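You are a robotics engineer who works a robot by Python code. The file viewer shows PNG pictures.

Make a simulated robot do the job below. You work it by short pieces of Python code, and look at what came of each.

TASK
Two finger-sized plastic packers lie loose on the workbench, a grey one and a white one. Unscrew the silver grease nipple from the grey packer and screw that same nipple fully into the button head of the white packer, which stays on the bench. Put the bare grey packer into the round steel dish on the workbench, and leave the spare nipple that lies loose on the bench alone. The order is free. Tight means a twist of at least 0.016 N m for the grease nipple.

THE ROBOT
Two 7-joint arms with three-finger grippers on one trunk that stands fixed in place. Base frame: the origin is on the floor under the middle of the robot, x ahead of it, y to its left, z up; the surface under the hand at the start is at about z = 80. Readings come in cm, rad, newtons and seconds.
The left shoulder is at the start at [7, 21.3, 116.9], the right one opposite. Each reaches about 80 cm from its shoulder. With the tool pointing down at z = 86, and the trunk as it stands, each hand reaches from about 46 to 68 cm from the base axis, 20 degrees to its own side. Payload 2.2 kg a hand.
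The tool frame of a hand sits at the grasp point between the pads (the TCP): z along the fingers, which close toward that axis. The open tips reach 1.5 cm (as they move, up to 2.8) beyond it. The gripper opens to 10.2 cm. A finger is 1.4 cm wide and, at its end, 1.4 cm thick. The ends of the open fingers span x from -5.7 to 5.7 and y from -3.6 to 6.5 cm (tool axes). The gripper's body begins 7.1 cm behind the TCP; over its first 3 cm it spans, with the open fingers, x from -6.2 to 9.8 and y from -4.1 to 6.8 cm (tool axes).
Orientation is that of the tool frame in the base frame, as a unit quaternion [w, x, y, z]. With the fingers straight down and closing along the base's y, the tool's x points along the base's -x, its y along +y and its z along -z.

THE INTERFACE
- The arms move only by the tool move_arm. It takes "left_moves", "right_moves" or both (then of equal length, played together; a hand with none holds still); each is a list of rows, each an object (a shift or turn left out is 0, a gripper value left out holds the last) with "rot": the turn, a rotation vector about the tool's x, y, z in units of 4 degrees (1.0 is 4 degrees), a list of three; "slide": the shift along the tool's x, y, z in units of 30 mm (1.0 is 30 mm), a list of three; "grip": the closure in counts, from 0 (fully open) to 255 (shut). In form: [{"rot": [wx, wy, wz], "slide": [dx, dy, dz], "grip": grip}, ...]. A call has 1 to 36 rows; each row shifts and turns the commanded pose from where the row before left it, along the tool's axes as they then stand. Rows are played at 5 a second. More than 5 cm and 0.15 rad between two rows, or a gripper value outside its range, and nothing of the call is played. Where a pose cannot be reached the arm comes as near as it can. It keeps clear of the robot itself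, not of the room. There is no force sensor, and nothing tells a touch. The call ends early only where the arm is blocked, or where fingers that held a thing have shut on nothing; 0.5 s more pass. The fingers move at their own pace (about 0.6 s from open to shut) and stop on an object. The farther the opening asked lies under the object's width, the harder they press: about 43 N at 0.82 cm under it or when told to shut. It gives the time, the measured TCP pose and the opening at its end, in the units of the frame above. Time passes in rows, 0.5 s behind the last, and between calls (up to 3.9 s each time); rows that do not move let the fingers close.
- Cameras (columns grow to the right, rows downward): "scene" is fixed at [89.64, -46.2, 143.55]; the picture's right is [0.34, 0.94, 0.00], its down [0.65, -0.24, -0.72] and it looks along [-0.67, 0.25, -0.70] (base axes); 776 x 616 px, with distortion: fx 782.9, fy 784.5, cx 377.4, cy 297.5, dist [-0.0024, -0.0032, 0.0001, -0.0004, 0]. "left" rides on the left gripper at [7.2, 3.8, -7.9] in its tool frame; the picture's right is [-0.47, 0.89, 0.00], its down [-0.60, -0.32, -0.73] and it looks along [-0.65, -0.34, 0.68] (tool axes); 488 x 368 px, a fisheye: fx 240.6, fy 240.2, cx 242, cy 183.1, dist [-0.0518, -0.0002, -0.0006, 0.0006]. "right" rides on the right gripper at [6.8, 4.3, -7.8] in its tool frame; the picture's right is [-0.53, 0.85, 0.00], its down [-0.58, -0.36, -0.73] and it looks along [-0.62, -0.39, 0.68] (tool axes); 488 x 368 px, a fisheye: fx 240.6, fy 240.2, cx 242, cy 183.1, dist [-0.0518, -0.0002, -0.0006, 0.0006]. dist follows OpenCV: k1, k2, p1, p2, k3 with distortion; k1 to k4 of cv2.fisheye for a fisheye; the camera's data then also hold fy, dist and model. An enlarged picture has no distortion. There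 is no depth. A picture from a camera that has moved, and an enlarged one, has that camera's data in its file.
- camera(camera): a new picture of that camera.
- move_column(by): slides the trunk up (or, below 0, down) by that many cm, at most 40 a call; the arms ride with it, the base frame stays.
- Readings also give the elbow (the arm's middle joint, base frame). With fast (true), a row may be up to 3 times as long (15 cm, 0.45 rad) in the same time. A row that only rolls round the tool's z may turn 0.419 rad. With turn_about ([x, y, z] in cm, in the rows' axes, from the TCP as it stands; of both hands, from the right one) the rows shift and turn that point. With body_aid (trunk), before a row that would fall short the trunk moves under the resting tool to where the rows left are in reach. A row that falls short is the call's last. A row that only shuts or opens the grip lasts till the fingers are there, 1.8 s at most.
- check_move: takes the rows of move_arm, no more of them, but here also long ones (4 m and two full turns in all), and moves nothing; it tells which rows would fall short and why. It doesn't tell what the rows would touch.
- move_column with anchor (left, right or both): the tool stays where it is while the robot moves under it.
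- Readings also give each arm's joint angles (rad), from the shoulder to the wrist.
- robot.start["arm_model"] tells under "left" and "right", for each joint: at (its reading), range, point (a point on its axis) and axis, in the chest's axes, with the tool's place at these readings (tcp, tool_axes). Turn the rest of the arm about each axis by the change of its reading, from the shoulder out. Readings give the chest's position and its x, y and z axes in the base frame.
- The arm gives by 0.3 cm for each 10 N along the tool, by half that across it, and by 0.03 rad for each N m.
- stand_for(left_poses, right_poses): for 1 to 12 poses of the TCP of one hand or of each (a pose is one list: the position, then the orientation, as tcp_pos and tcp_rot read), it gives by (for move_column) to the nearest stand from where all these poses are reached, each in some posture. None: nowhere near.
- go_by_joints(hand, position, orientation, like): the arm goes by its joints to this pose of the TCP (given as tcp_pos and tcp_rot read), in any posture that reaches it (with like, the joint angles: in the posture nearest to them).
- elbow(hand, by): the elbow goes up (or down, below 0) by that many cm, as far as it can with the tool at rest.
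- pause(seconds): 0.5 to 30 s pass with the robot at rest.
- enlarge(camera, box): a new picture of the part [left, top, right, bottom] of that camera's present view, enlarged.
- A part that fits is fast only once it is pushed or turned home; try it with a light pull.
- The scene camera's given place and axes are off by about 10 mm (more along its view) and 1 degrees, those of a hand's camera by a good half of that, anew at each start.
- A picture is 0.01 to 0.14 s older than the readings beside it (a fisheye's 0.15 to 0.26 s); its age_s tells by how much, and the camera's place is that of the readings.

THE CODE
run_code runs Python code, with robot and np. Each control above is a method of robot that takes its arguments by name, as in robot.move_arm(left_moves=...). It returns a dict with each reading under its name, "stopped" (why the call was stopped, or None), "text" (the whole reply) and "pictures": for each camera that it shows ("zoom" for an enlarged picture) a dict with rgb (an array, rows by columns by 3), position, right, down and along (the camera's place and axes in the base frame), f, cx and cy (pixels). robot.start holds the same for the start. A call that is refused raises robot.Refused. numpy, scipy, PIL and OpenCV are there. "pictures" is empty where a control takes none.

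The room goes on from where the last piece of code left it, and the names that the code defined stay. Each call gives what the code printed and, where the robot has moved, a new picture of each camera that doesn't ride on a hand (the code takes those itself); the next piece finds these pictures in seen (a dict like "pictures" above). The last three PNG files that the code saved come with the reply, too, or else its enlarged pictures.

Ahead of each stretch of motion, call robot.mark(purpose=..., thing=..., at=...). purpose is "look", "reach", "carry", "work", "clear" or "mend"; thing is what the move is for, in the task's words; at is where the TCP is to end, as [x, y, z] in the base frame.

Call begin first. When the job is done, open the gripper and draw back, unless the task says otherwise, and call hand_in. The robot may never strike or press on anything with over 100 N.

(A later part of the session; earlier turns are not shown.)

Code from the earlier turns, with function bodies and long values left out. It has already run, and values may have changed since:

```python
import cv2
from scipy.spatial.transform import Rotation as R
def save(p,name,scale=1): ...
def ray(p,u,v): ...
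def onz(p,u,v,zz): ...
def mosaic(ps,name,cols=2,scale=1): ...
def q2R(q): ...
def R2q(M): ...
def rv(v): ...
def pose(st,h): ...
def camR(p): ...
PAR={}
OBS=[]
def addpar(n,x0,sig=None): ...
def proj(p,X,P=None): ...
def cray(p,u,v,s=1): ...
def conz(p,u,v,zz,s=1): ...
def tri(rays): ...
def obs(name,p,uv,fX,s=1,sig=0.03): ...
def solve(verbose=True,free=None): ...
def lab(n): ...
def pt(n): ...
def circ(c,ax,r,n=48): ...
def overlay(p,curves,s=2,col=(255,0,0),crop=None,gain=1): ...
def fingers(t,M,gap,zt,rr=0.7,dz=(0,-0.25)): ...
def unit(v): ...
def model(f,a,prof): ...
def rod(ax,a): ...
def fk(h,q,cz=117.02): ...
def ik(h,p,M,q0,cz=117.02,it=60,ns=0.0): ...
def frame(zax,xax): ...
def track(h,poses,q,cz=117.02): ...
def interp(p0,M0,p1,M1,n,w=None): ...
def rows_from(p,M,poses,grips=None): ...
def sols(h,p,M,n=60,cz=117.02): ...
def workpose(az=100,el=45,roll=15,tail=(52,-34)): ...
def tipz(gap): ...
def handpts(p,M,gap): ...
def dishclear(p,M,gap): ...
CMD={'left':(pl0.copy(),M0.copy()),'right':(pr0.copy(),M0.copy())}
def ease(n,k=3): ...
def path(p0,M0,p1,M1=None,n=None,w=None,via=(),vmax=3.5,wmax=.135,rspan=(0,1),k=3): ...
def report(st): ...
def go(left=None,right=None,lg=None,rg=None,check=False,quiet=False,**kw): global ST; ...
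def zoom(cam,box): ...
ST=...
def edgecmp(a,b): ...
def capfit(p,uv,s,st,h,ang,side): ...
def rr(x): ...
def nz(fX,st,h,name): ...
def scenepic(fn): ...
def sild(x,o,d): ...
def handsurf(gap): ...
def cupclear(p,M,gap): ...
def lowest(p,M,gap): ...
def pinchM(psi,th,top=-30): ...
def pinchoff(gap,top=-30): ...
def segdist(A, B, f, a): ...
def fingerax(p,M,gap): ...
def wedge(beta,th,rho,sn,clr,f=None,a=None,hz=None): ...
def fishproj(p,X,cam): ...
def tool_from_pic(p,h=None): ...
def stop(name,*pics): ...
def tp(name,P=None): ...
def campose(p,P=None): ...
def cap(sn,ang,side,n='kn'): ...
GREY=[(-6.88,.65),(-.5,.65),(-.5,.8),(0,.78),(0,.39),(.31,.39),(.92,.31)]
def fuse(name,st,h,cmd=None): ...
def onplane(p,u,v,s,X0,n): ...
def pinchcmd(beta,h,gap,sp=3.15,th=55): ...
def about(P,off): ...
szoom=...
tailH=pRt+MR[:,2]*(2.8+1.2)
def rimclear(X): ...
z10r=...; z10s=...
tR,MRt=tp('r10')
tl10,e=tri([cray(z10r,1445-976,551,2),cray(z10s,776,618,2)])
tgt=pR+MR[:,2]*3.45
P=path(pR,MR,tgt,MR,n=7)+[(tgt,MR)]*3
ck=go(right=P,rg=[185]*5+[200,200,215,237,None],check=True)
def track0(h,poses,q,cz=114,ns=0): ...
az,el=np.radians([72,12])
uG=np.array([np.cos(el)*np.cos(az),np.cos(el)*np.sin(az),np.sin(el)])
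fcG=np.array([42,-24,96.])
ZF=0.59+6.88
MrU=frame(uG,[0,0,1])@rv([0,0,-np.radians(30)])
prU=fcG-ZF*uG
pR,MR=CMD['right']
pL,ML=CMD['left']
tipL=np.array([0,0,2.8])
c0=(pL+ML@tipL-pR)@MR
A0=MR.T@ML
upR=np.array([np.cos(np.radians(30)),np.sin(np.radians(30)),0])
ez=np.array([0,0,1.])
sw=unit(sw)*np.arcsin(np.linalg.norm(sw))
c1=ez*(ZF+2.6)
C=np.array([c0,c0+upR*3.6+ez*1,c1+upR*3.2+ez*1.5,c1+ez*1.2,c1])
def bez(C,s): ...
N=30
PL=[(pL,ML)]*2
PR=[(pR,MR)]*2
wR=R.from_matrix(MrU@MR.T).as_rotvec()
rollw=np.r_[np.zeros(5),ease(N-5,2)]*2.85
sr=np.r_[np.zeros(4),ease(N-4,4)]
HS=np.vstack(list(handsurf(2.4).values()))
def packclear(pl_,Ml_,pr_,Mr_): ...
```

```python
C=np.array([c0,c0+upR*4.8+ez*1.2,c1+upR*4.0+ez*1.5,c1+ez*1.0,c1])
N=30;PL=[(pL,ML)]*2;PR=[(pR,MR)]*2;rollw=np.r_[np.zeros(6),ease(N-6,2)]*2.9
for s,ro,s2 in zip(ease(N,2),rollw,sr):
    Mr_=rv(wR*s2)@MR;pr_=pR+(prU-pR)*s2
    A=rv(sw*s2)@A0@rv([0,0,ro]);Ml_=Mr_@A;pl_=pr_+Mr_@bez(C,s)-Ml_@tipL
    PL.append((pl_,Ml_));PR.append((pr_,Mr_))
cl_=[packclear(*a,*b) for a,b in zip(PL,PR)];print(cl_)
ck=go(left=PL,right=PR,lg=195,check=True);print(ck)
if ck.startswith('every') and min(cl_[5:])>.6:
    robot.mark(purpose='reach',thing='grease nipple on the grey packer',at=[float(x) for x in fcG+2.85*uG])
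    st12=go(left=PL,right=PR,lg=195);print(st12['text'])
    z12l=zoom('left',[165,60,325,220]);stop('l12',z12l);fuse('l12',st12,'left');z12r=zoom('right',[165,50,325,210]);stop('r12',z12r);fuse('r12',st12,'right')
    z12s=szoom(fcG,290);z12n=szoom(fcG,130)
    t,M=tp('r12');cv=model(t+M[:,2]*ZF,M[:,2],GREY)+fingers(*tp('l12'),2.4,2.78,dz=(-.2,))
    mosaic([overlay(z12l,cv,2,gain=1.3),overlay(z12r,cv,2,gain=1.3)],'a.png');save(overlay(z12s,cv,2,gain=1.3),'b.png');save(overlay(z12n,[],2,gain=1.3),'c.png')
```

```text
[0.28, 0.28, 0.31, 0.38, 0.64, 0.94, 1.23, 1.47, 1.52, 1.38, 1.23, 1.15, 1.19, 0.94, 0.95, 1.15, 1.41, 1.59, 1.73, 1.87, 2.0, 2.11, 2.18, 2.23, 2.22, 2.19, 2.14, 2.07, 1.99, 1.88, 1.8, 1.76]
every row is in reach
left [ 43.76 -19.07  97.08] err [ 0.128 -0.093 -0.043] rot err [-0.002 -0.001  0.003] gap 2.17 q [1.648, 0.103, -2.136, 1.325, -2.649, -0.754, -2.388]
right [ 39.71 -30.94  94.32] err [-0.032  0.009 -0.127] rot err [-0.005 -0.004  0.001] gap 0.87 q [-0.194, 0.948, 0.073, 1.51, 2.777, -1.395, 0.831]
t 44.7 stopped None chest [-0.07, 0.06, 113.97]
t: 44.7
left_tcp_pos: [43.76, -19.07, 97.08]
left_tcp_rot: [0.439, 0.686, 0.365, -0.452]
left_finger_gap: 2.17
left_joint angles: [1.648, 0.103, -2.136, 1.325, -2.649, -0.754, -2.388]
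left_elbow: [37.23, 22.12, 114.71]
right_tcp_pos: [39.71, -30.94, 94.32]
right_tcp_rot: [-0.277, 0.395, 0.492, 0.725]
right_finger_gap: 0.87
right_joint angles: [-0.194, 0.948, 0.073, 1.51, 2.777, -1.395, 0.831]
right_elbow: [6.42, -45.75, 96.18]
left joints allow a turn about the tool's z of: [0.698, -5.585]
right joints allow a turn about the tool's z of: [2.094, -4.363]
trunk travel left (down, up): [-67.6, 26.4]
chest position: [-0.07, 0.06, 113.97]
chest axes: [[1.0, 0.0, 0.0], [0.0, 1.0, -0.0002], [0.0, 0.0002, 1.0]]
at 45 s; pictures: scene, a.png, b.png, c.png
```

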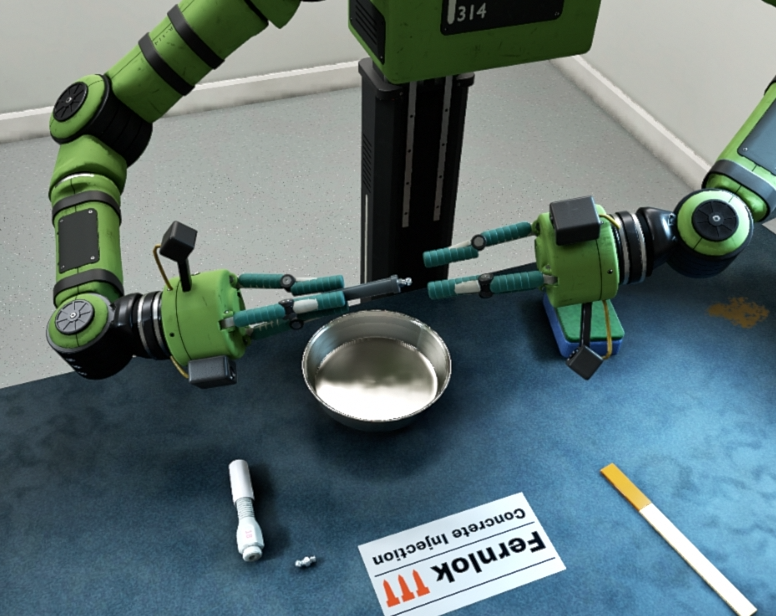

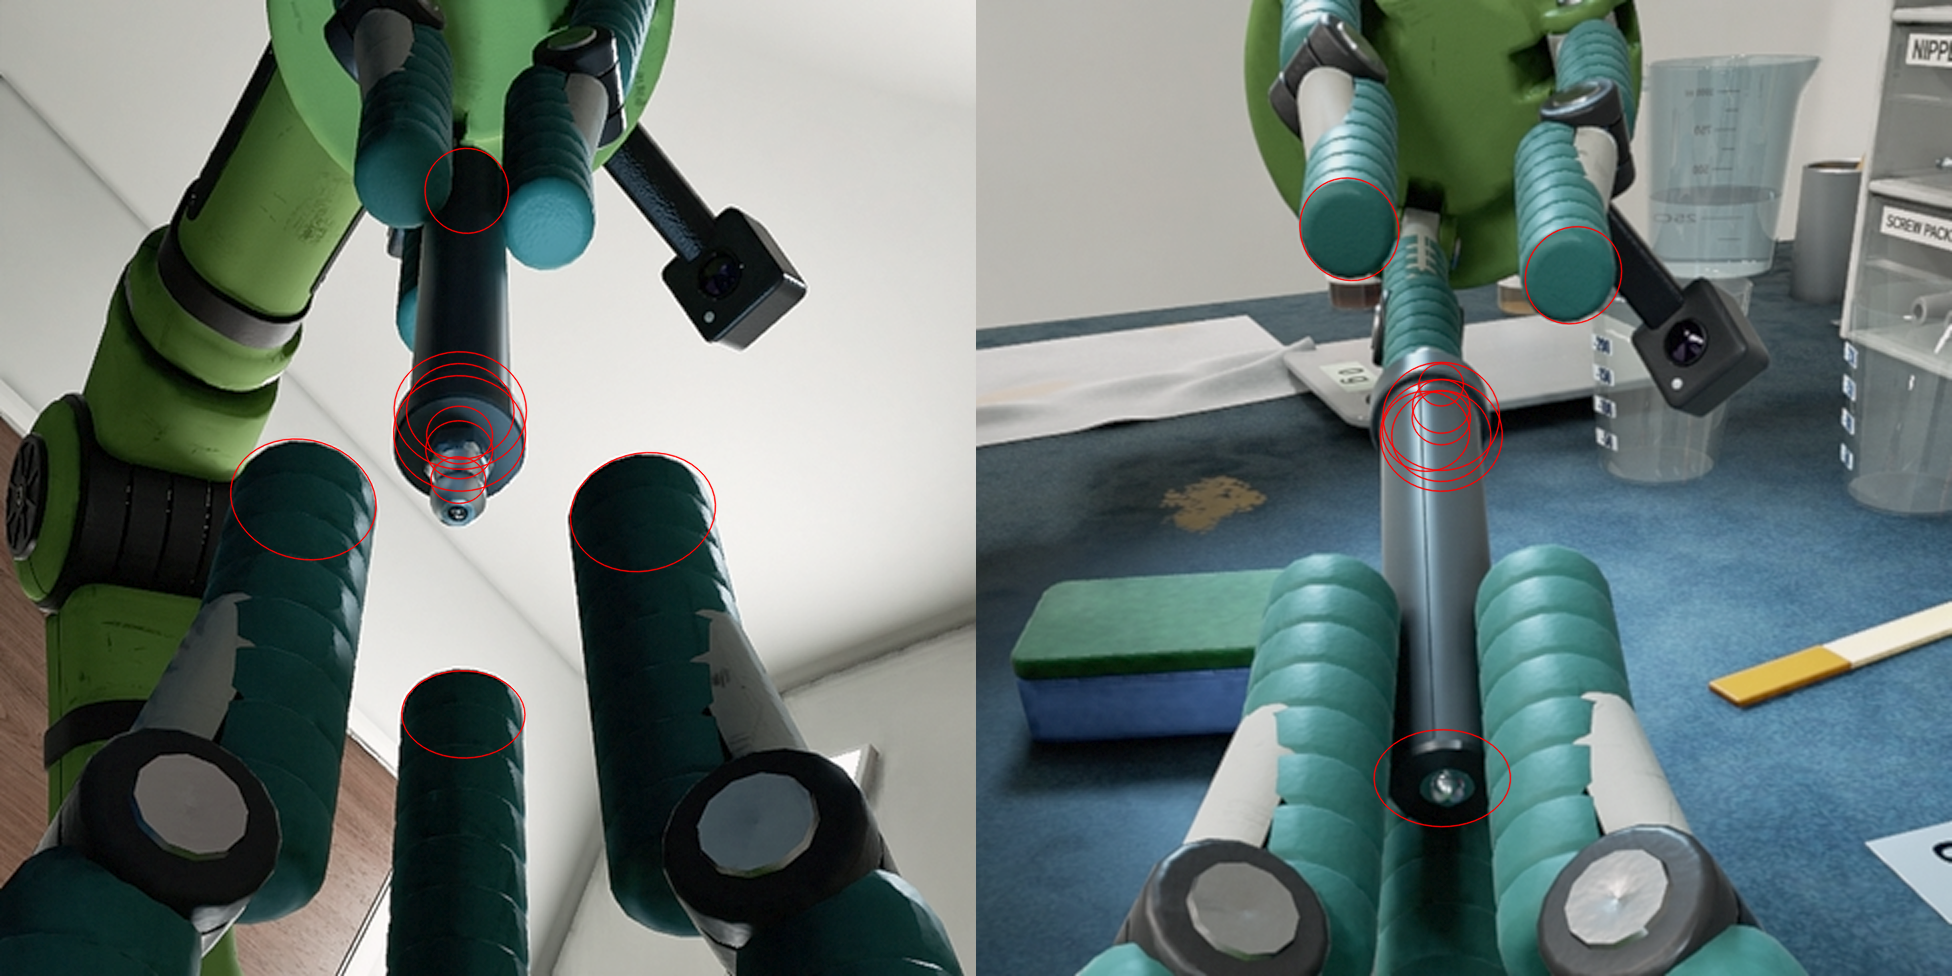

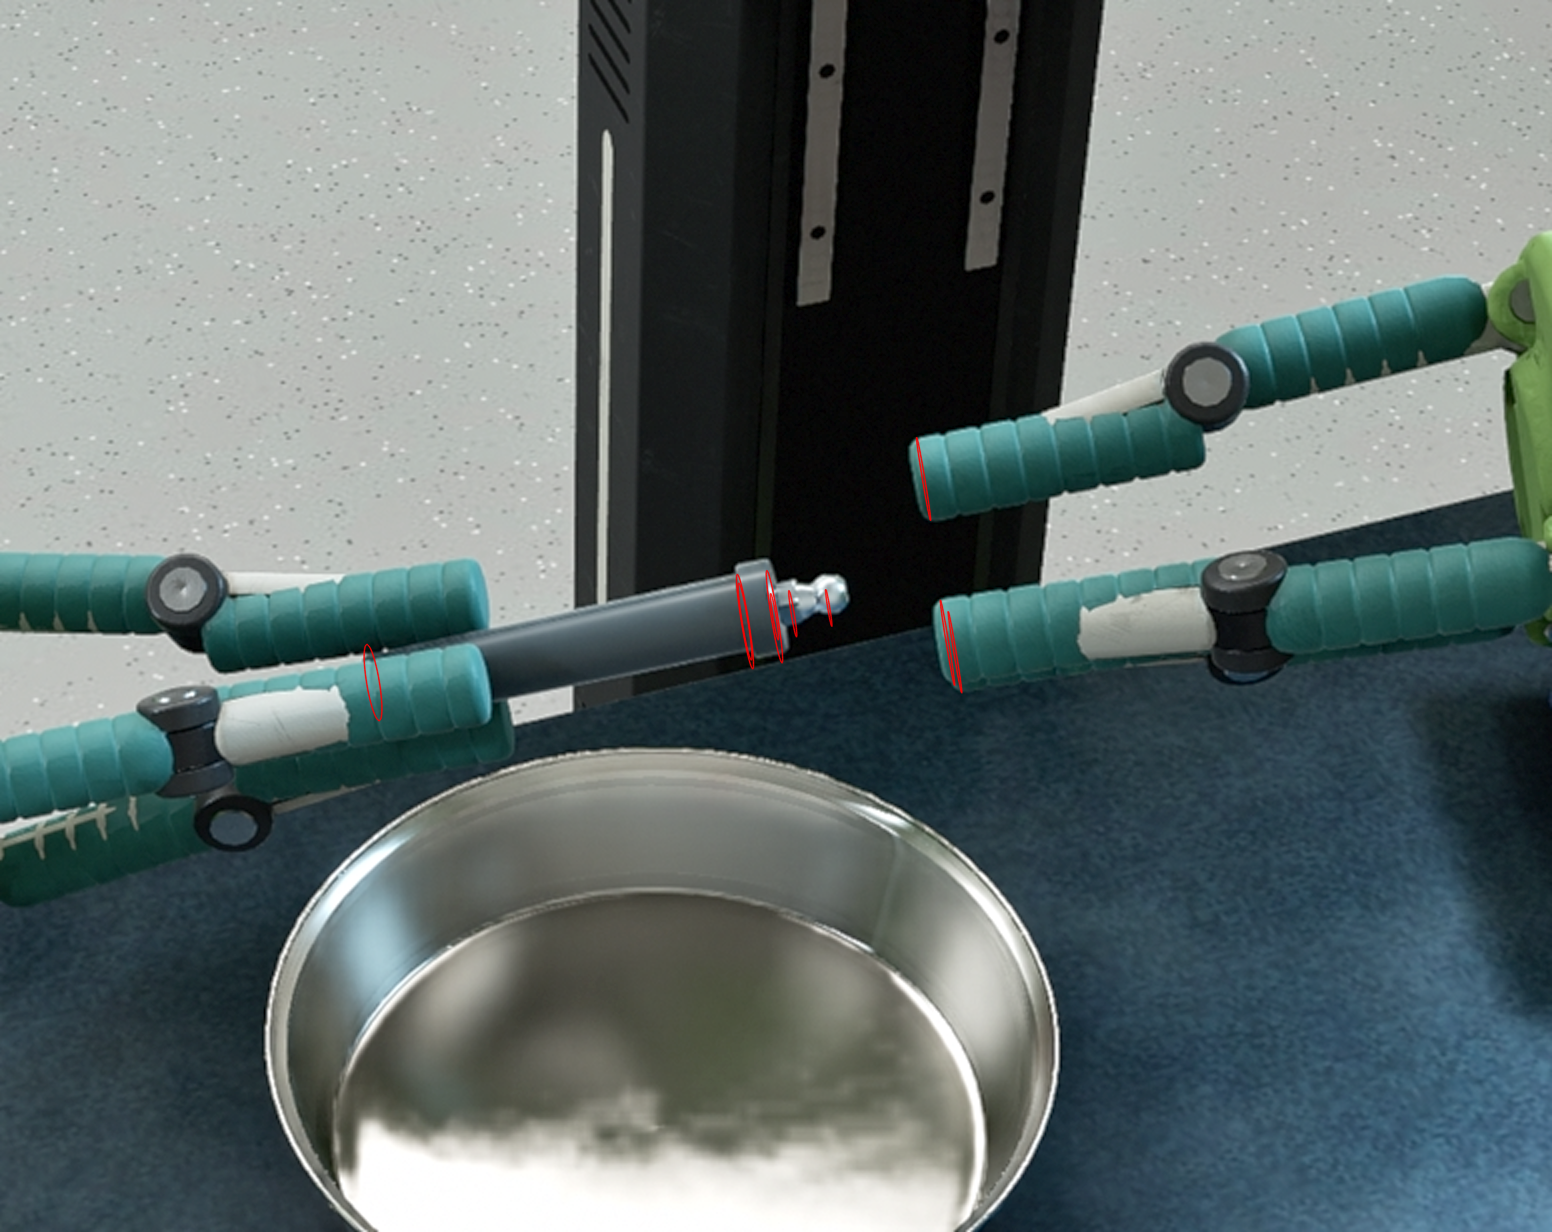

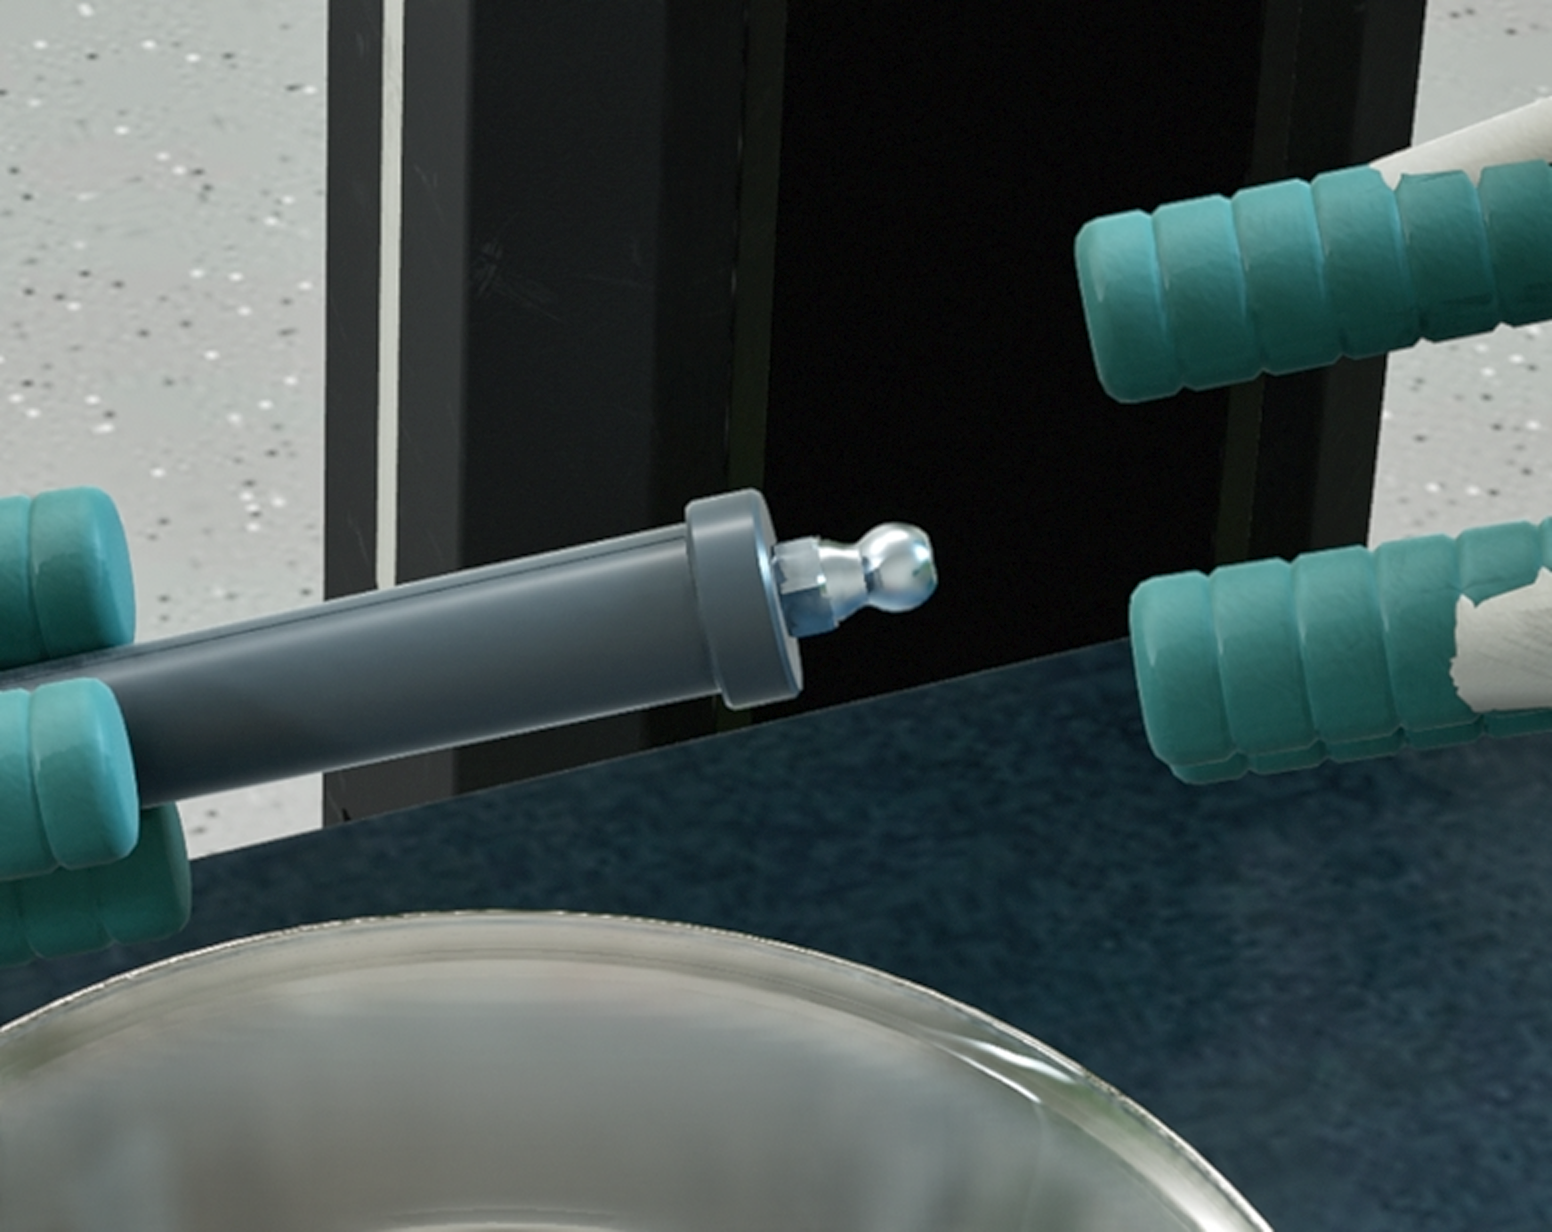

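```python
addpar('kn12',[2.61,-2.25],[.05,.05]);addpar('kn12r',[1.96,-2.31],[.05,.05])
for p,uv,sn,a,sd,n,sg in [(z12s,(1206,381),'l12',210,-1,'kn12',.02),(z12s,(1235,569),'l12',90,1,'kn12',.04),(z12s,(183,589),'r12',-30,1,'kn12r',.02),(z12s,(236,829),'r12',210,-1,'kn12r',.03),
    (z12l,(191,803),'l12',-30,1,'kn12',.02),(z12l,(756,821),'l12',90,-1,'kn12',.02),(z12r,(1242-976,908),'r12',-30,1,'kn12r',.02),(z12r,(1616-976,892),'r12',90,-1,'kn12r',.02)]: obs('k'+sn,p,uv,cap(sn,a,sd,n),2,sg)
def tipc(sn,ang,n):
    er=np.array([np.cos(np.radians(ang)),np.sin(np.radians(ang)),0])
    def f(P):
        t,M=tp(sn,P);return t+M@((P[n][0]-P['tip'][0])*er+[0,0,P[n][-1]+P['tip'][1]])
    return f
addpar('tip',[.72,5.03],[.05,.05])
obs('tp',z12r,(1347-976,231),tipc('l12',210,'kn12'),2,.03);obs('tp',z12r,(1569-976,277),tipc('l12',90,'kn12'),2,.03)
obs('tp',z12l,(551,226),tipc('r12',90,'kn12r'),2,.03);obs('tp',z12l,(402,183),tipc('r12',210,'kn12r'),2,.04)
obs('tp',z12n,(1085,314),tipc('l12',210,'kn12'),2,.02)
addpar('b12',fcG+uG*.9);obs('b12',z12n,(897,567),pt('b12'),2,.01);obs('b12',z12l,(458,499),pt('b12'),2,.015)
addpar('f12',fcG);obs('f12',z12n,(778,592),pt('f12'),2,.02);obs('f12',z12l,(459,447),pt('f12'),2,.03)
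solve(False);print({k:PAR[k] for k in ['zb','tip','kn12','kn12r','scene','left','right','l12','r12']});print([(n,(f(PAR)*s).round(3)) for n,f,s in OBS if np.abs(f(PAR)).max()>2])
tL,MLt=tp('l12');tR,MRt=tp('r12')
for n in ('b12','f12'): print(n,'L',(PAR[n]-tL)@MLt,'R',(PAR[n]-tR)@MRt)
print('true-cmd',tL-CMD['left'][0],tR-CMD['right'][0])
z12h=zoom('left',[210,112,271,173])
mosaic([cv2.resize(z12n['rgb'][235:357,360:482],None,fx=8,fy=8,interpolation=cv2.INTER_CUBIC),overlay(z12h,[],2,gain=1.6)],'a.png')
```

```text
{'zb': array([80.141]), 'tip': array([0.722, 4.982]), 'kn12': array([ 2.601, -2.241]), 'kn12r': array([ 1.976, -2.323]), 'scene': array([ 1.593, -0.115,  0.959,  0.015,  0.015, -0.015]), 'left': array([ 0.079, -0.302,  0.27 , -0.005, -0.01 , -0.006]), 'right': array([ 0.063, -0.218,  0.036,  0.001, -0.002,  0.007]), 'l12': array([-0.011,  0.008,  0.013,  0.   ,  0.   , -0.   ]), 'r12': array([ 0.035,  0.011, -0.038, -0.   , -0.   ,  0.   ])}
[('kr1right', array([-0.002,  0.038])), ('kr1right', array([-0.028, -0.088])), ('kl12', array([ 0.093, -0.068]))]
b12 L [-0.155 -0.25   4.429] R [ 0.272 -0.062  8.448]
f12 L [-0.109 -0.229  5.347] R [ 0.22  -0.053  7.53 ]
true-cmd [ 0.044 -0.015  0.008] [-0.023  0.017 -0.079]
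at 45 s; pictures: a.png
```

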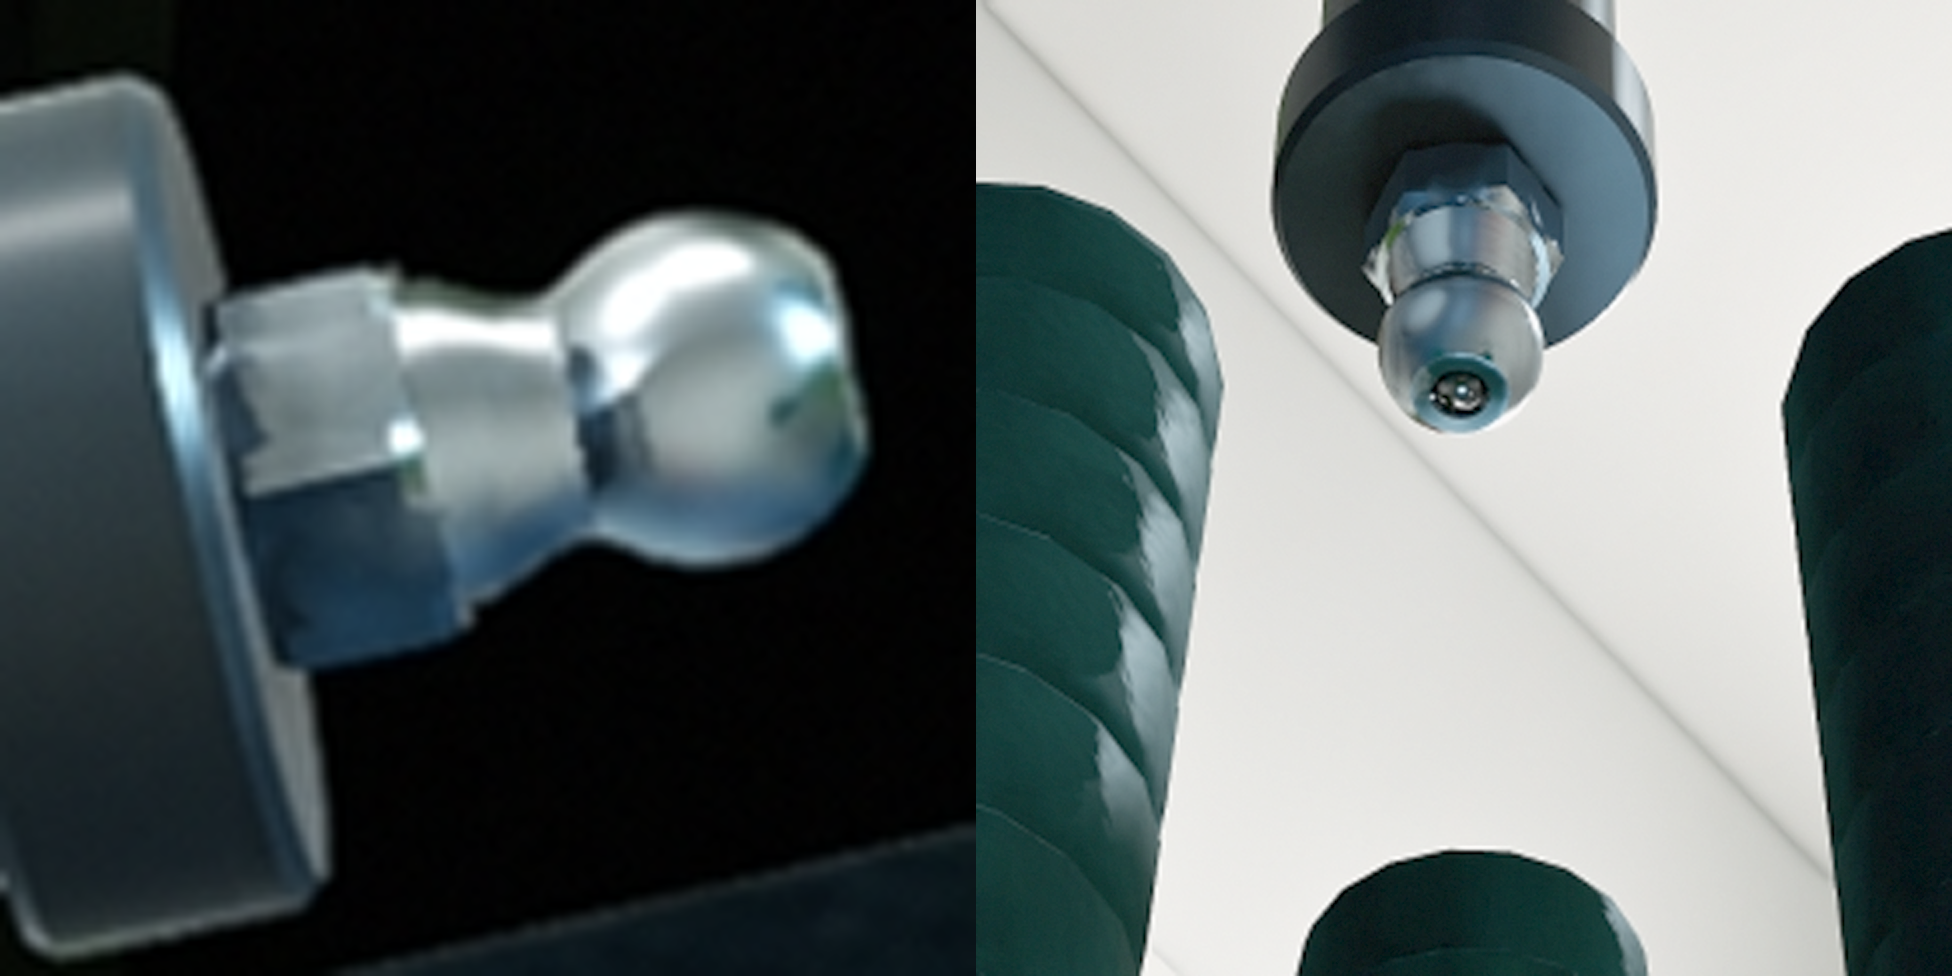

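```python
def rows_from(p,M,poses,grips=None):
    out=[]
    for i,(p1,M1) in enumerate(poses):
        r={'rot':[round(float(x),7) for x in np.degrees(R.from_matrix(M.T@M1).as_rotvec())/4],'slide':[round(float(x),7) for x in M.T@(p1-p)/3]}
        if grips is not None and grips[i] is not None: r['grip']=int(round(grips[i]))
        out.append(r);p,M=p1,M1
    return out
aP=unit(PAR['b12']-(tR+MRt[:,2]*1.65));fP=PAR['b12']-aP*.92
eL=tL-CMD['left'][0];eR=MLt@CMD['left'][1].T
Mt=frame(-aP,MLt[:,0])@rv([0,0,np.radians(-8)]);ptg=fP+aP*2.76
pc_,Mc_=ptg-eL,R.from_matrix(eR.T@Mt).as_matrix()
P=path(*CMD['left'],pc_,Mc_,via=[pc_+aP*1.6,pc_+aP*1.0],n=8,rspan=(0,.55))
st13=go(left=P,lg=[205,205,218]+[None]*5)
def look(name,X,wl=(205,100,285,180)):
    zl=zoom('left',wl);stop('l'+name,zl);fuse('l'+name,ST,'left');zs=szoom(X,130);return zl,zs
def crop(p,X,w=150,h=110,s=5,curves=(),gain=1.3):
    c=proj(p,X);return overlay(p,list(curves),s,gain=gain,crop=[max(0,round(c[0]-w)),max(0,round(c[1]-h)),round(c[0]+w),round(c[1]+h)])
z13l,z13s=look('13',fcG)
t,M=tp('l13');cvl=model(t+M[:,2]*2.76,-M[:,2],GREY[3:])
save(overlay(z13l,cvl,2,gain=1.7),'a.png');save(crop(z13s,fP,curves=model(fP,aP,GREY[3:4])),'b.png')
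```

```text
left [ 42.54 -21.25  96.66] err [ 0.012  0.062 -0.052] rot err [ 0.002 -0.001  0.002] gap 1.24 q [1.663, 0.052, -2.145, 1.356, -2.592, -0.66, -2.279]
right [ 39.72 -30.96  94.32] err [-0.022 -0.011 -0.127] rot err [-0.005 -0.004  0.001] gap 0.87 q [-0.192, 0.948, 0.075, 1.51, 2.775, -1.395, 0.831]
t 46.7 stopped None chest [-0.07, 0.04, 113.97]
at 47 s; pictures: scene, a.png, b.png
```

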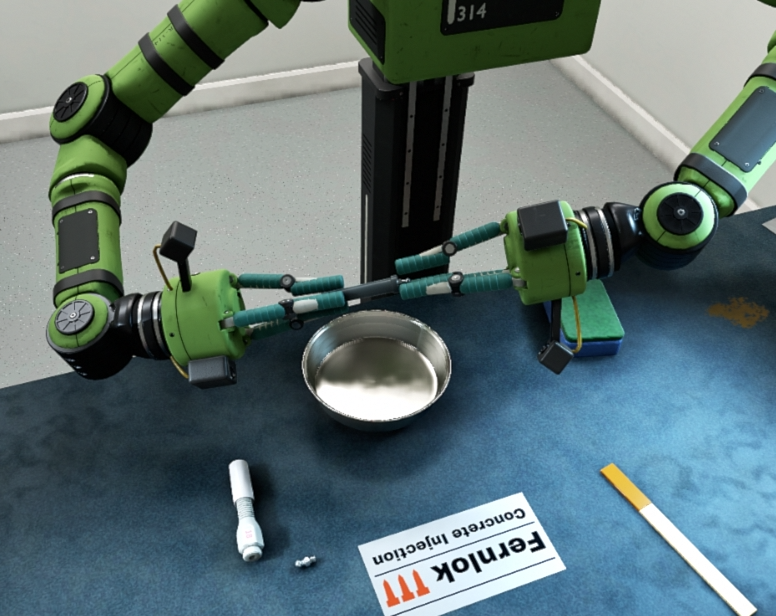

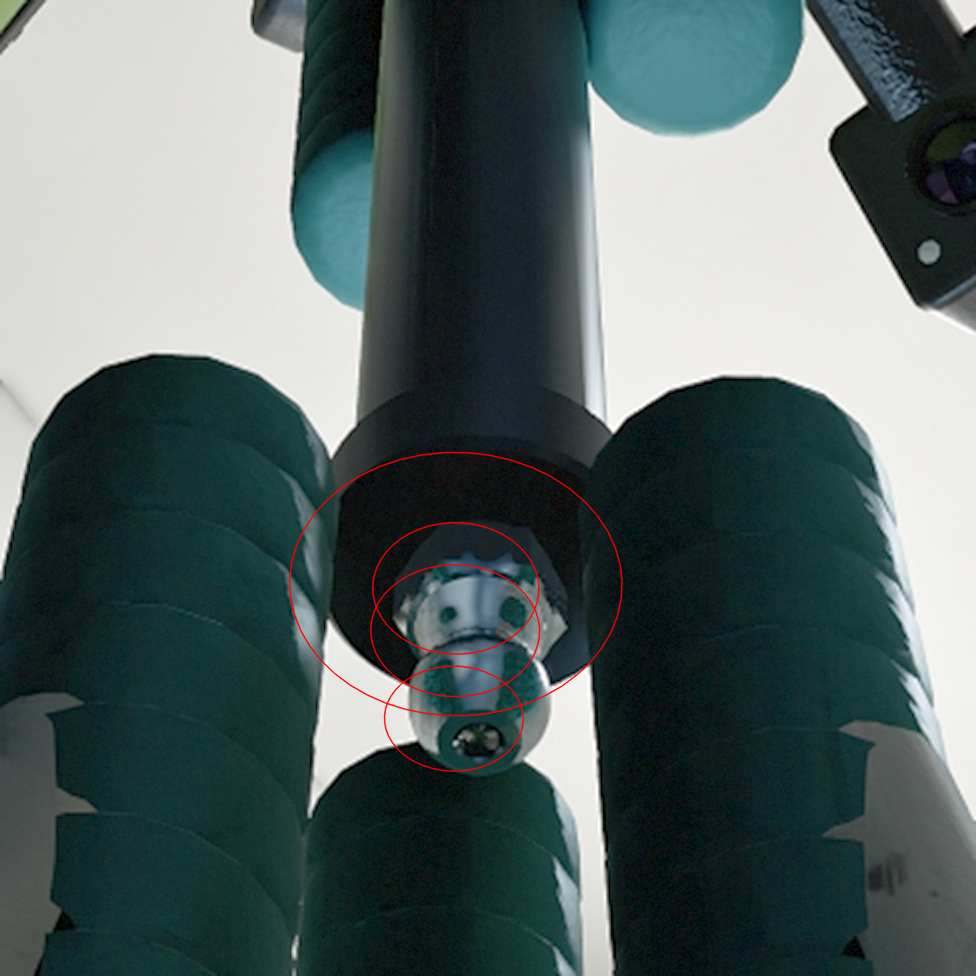

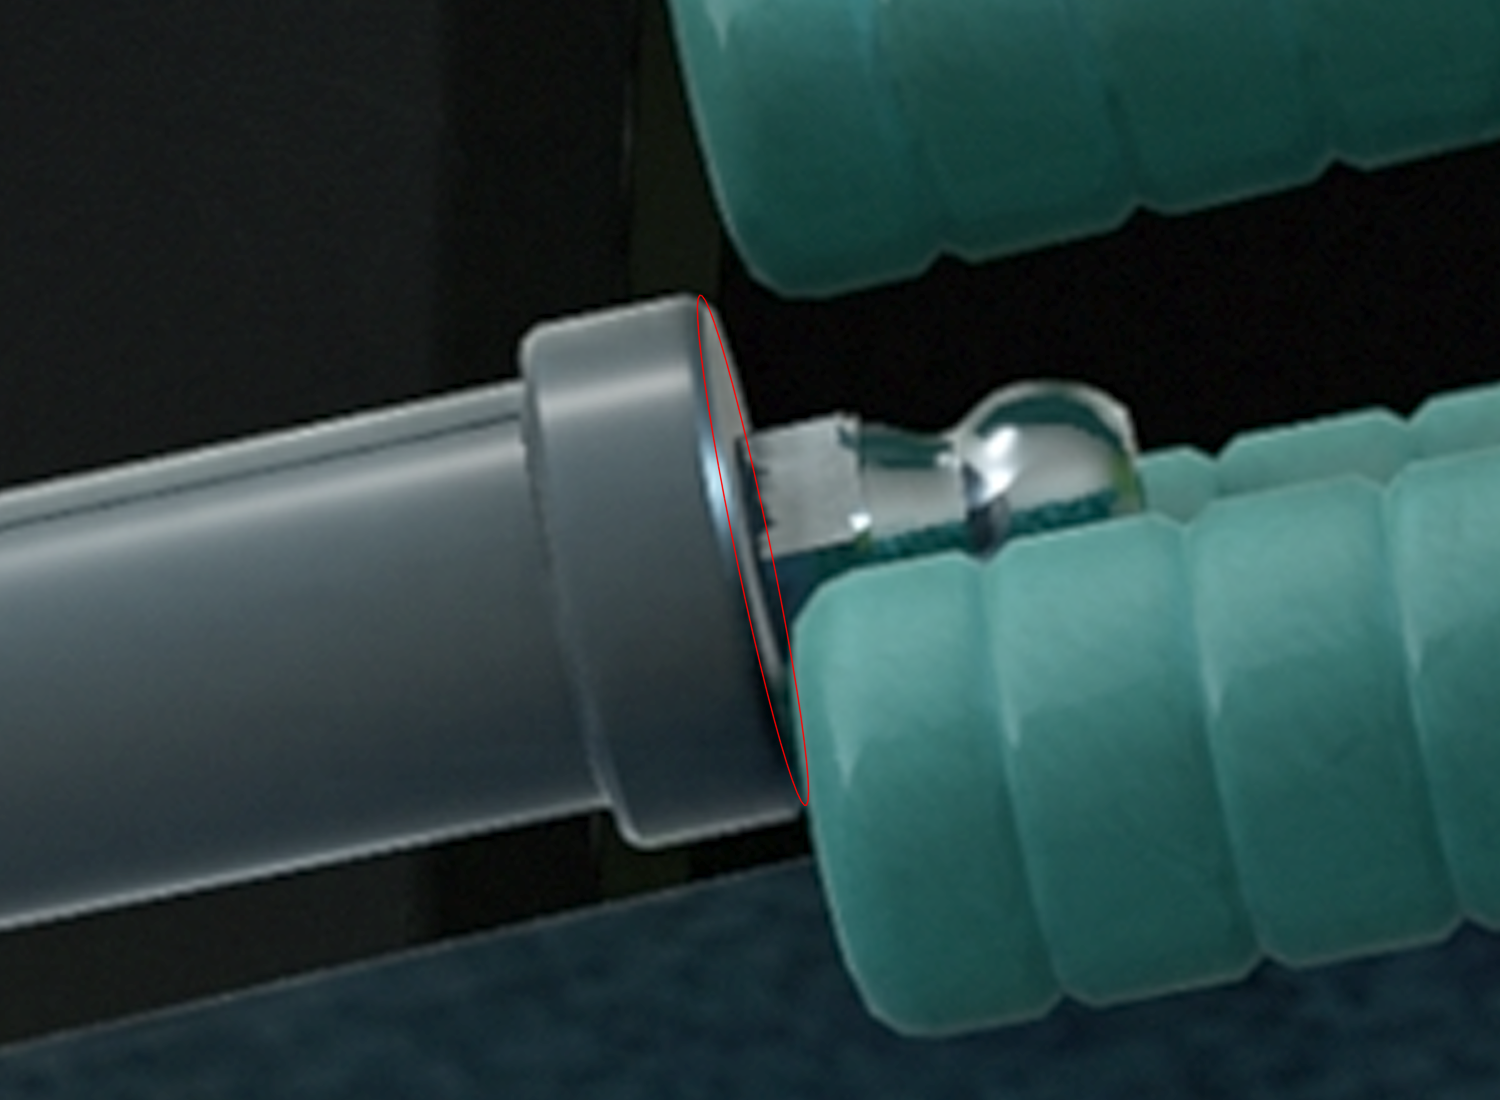

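```python
def intool(p,u,v,s,zt):
    t,M=tp(p['stop']);return (onplane(p,u,v,s,t+M[:,2]*zt,M[:,2])-t)@M
b=intool(z13l,479,704,2,1.84);print(b)
def rollrows(p,M,ang,wmax=.40,k=2):
    n=2
    while np.diff(np.r_[0,ease(n,k)]).max()*abs(ang)>wmax: n+=1
    return [(p,M@rv([0,0,ang*s])) for s in ease(n,k)]
p,M=CMD['left'];p1=p+M@np.array([b[0],b[1],0])*.85;p2=p1-M[:,2]*.1
P=[(p1,M),(p1,M),(p1,M),(p2,M)]+rollrows(p2,M,-np.radians(280))
G=[None,245]+[None]*(len(P)-2)
ck=go(left=P,lg=G,check=True);print(len(P),ck)
if ck.startswith('every'):
    robot.mark(purpose='work',thing='grease nipple (unscrew from the grey packer)',at=[float(x) for x in p2])
    st14=go(left=P,lg=G)
    z14l,z14s=look('14',fcG)
    t,M=tp('l14');save(overlay(z14l,model(t+M[:,2]*2.76,-M[:,2],GREY[6:]),2,gain=1.7),'a.png');save(crop(z14s,fP,curves=model(fP,aP,GREY[3:4])),'b.png')
```

```text
[0.026 0.143 1.84 ]
19 every row is in reach
left [ 42.9  -21.28  96.65] err [ 0.226 -0.028 -0.081] rot err [-0.005 -0.003  0.001] gap 0.42 q [1.792, -0.054, -2.367, 1.351, -2.225, -0.787, 2.4]
right [ 39.76 -30.98  94.36] err [ 0.018 -0.031 -0.087] rot err [-0.005 -0.004  0.001] gap 0.87 q [-0.194, 0.951, 0.077, 1.513, 2.777, -1.393, 0.834]
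t 51.2 stopped None chest [-0.04, -0.06, 113.86]
at 51 s; pictures: scene, a.png, b.png
```

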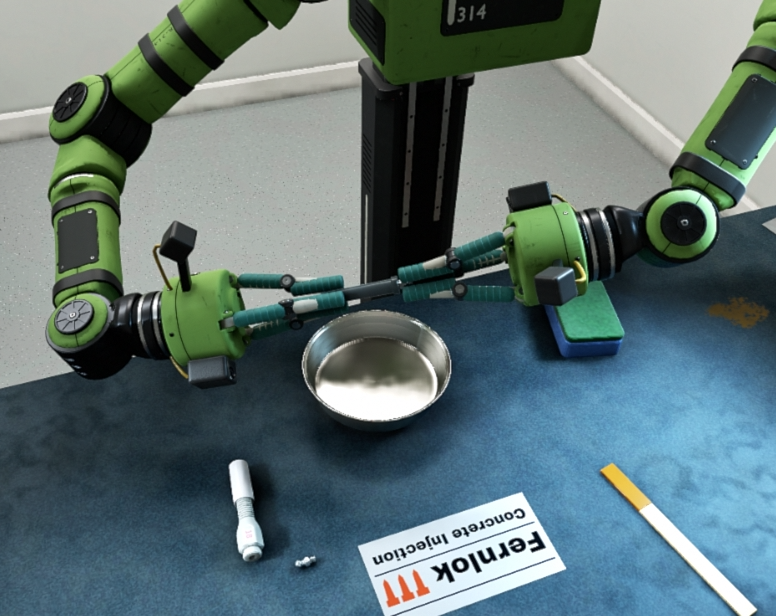

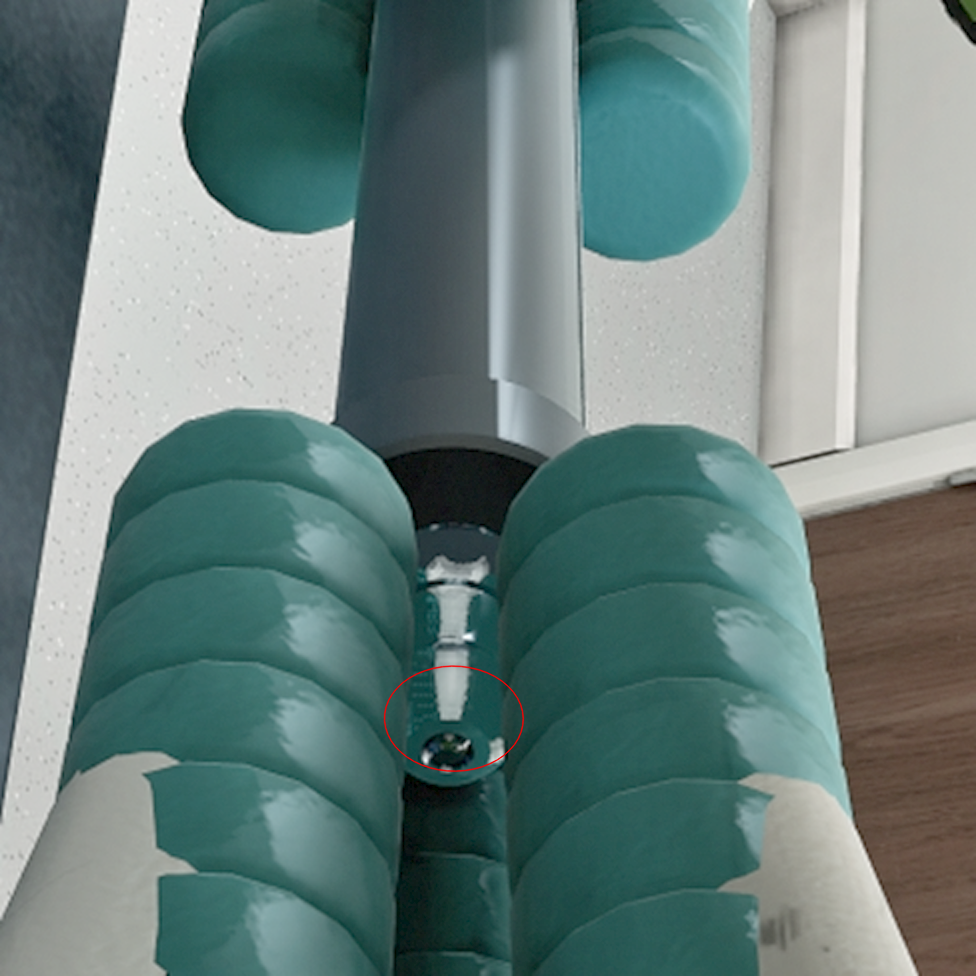

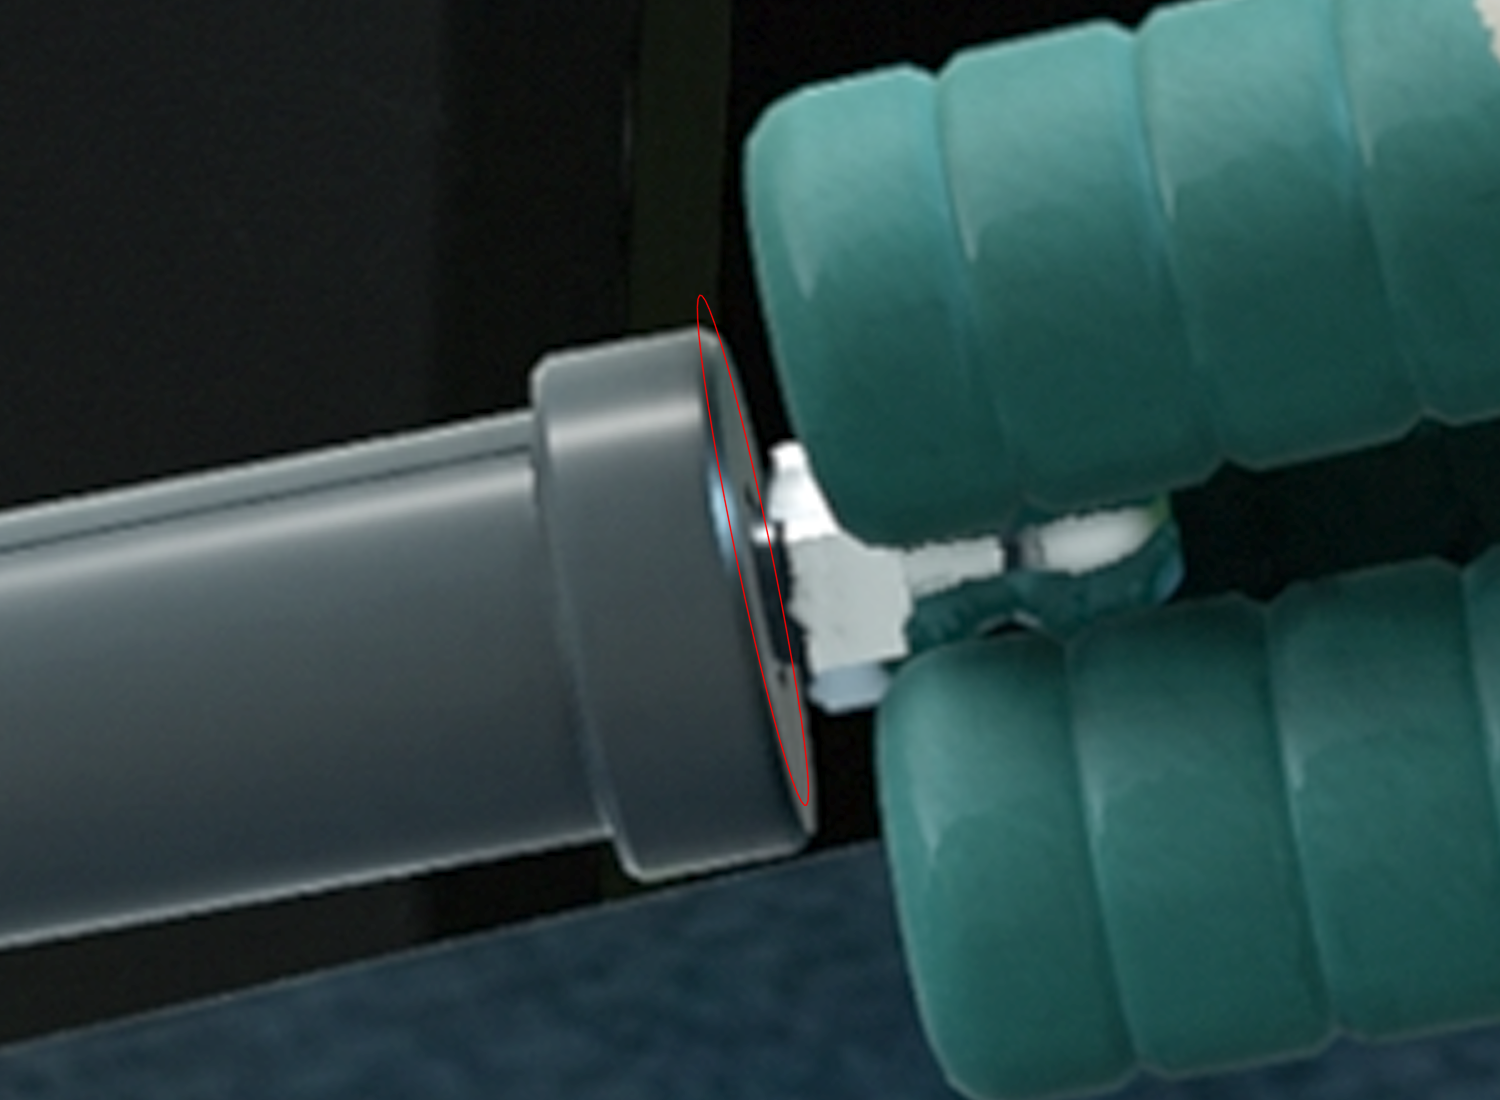

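```python
def unscrew_cycle(adv=0.02,pull=.105,ang=300,lat=np.zeros(3)):
    p,M=CMD['left'];A=rollrows(p,M,np.radians(ang),.41,1);M1=A[-1][1];p1=p+M1[:,2]*adv+lat;p2=p1-M1[:,2]*pull
    B=rollrows(p2,M1,-np.radians(ang),.41,2)
    P=[(p,M)]+A+[(p1,M1),(p1,M1),(p2,M1)]+B;G=[218]+[None]*len(A)+[None,245,None]+[None]*len(B)
    ck=go(left=P,lg=G,check=True)
    assert ck.startswith('every'),ck
    return go(left=P,lg=G)
st15=unscrew_cycle(adv=.04);z15l,z15s=look('15',fcG)
ims=[crop(z15s,fP,s=3,curves=model(fP,aP,GREY[3:4]))]
if not st15['stopped'] and .36<st15['left_finger_gap']<.55:
    st16=unscrew_cycle(adv=.02,pull=.13);z16l,z16s=look('16',fcG);ims.append(crop(z16s,fP,s=3,curves=model(fP,aP,GREY[3:4])))
    save(overlay(z16l,[],1.5,gain=1.7),'a.png')
mosaic(ims,'b.png')
```

```text
left [ 42.92 -21.29  96.65] err [ 0.228 -0.099 -0.097] rot err [ 0.001 -0.002 -0.003] gap 0.37 q [1.796, -0.061, -2.375, 1.346, -2.222, -0.794, 2.407]
right [ 39.8  -30.93  94.38] err [ 0.058  0.019 -0.067] rot err [-0.005 -0.003 -0.002] gap 0.87 q [-0.192, 0.949, 0.075, 1.511, 2.777, -1.393, 0.833]
t 59.3 stopped None chest [-0.05, -0.06, 113.9]
left [ 42.75 -21.13  96.77] err [ 0.028 -0.041 -0.002] rot err [ 0.    -0.001  0.004] gap 0.45 q [1.81, -0.063, -2.389, 1.358, -2.194, -0.796, 2.391]
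right [ 39.77 -30.91  94.4 ] err [ 0.028  0.039 -0.047] rot err [-0.006 -0.002  0.003] gap 0.87 q [-0.192, 0.949, 0.075, 1.513, 2.779, -1.393, 0.834]
t 67.4 stopped None chest [-0.06, -0.05, 113.86]
at 67 s; pictures: scene, a.png, b.png
```

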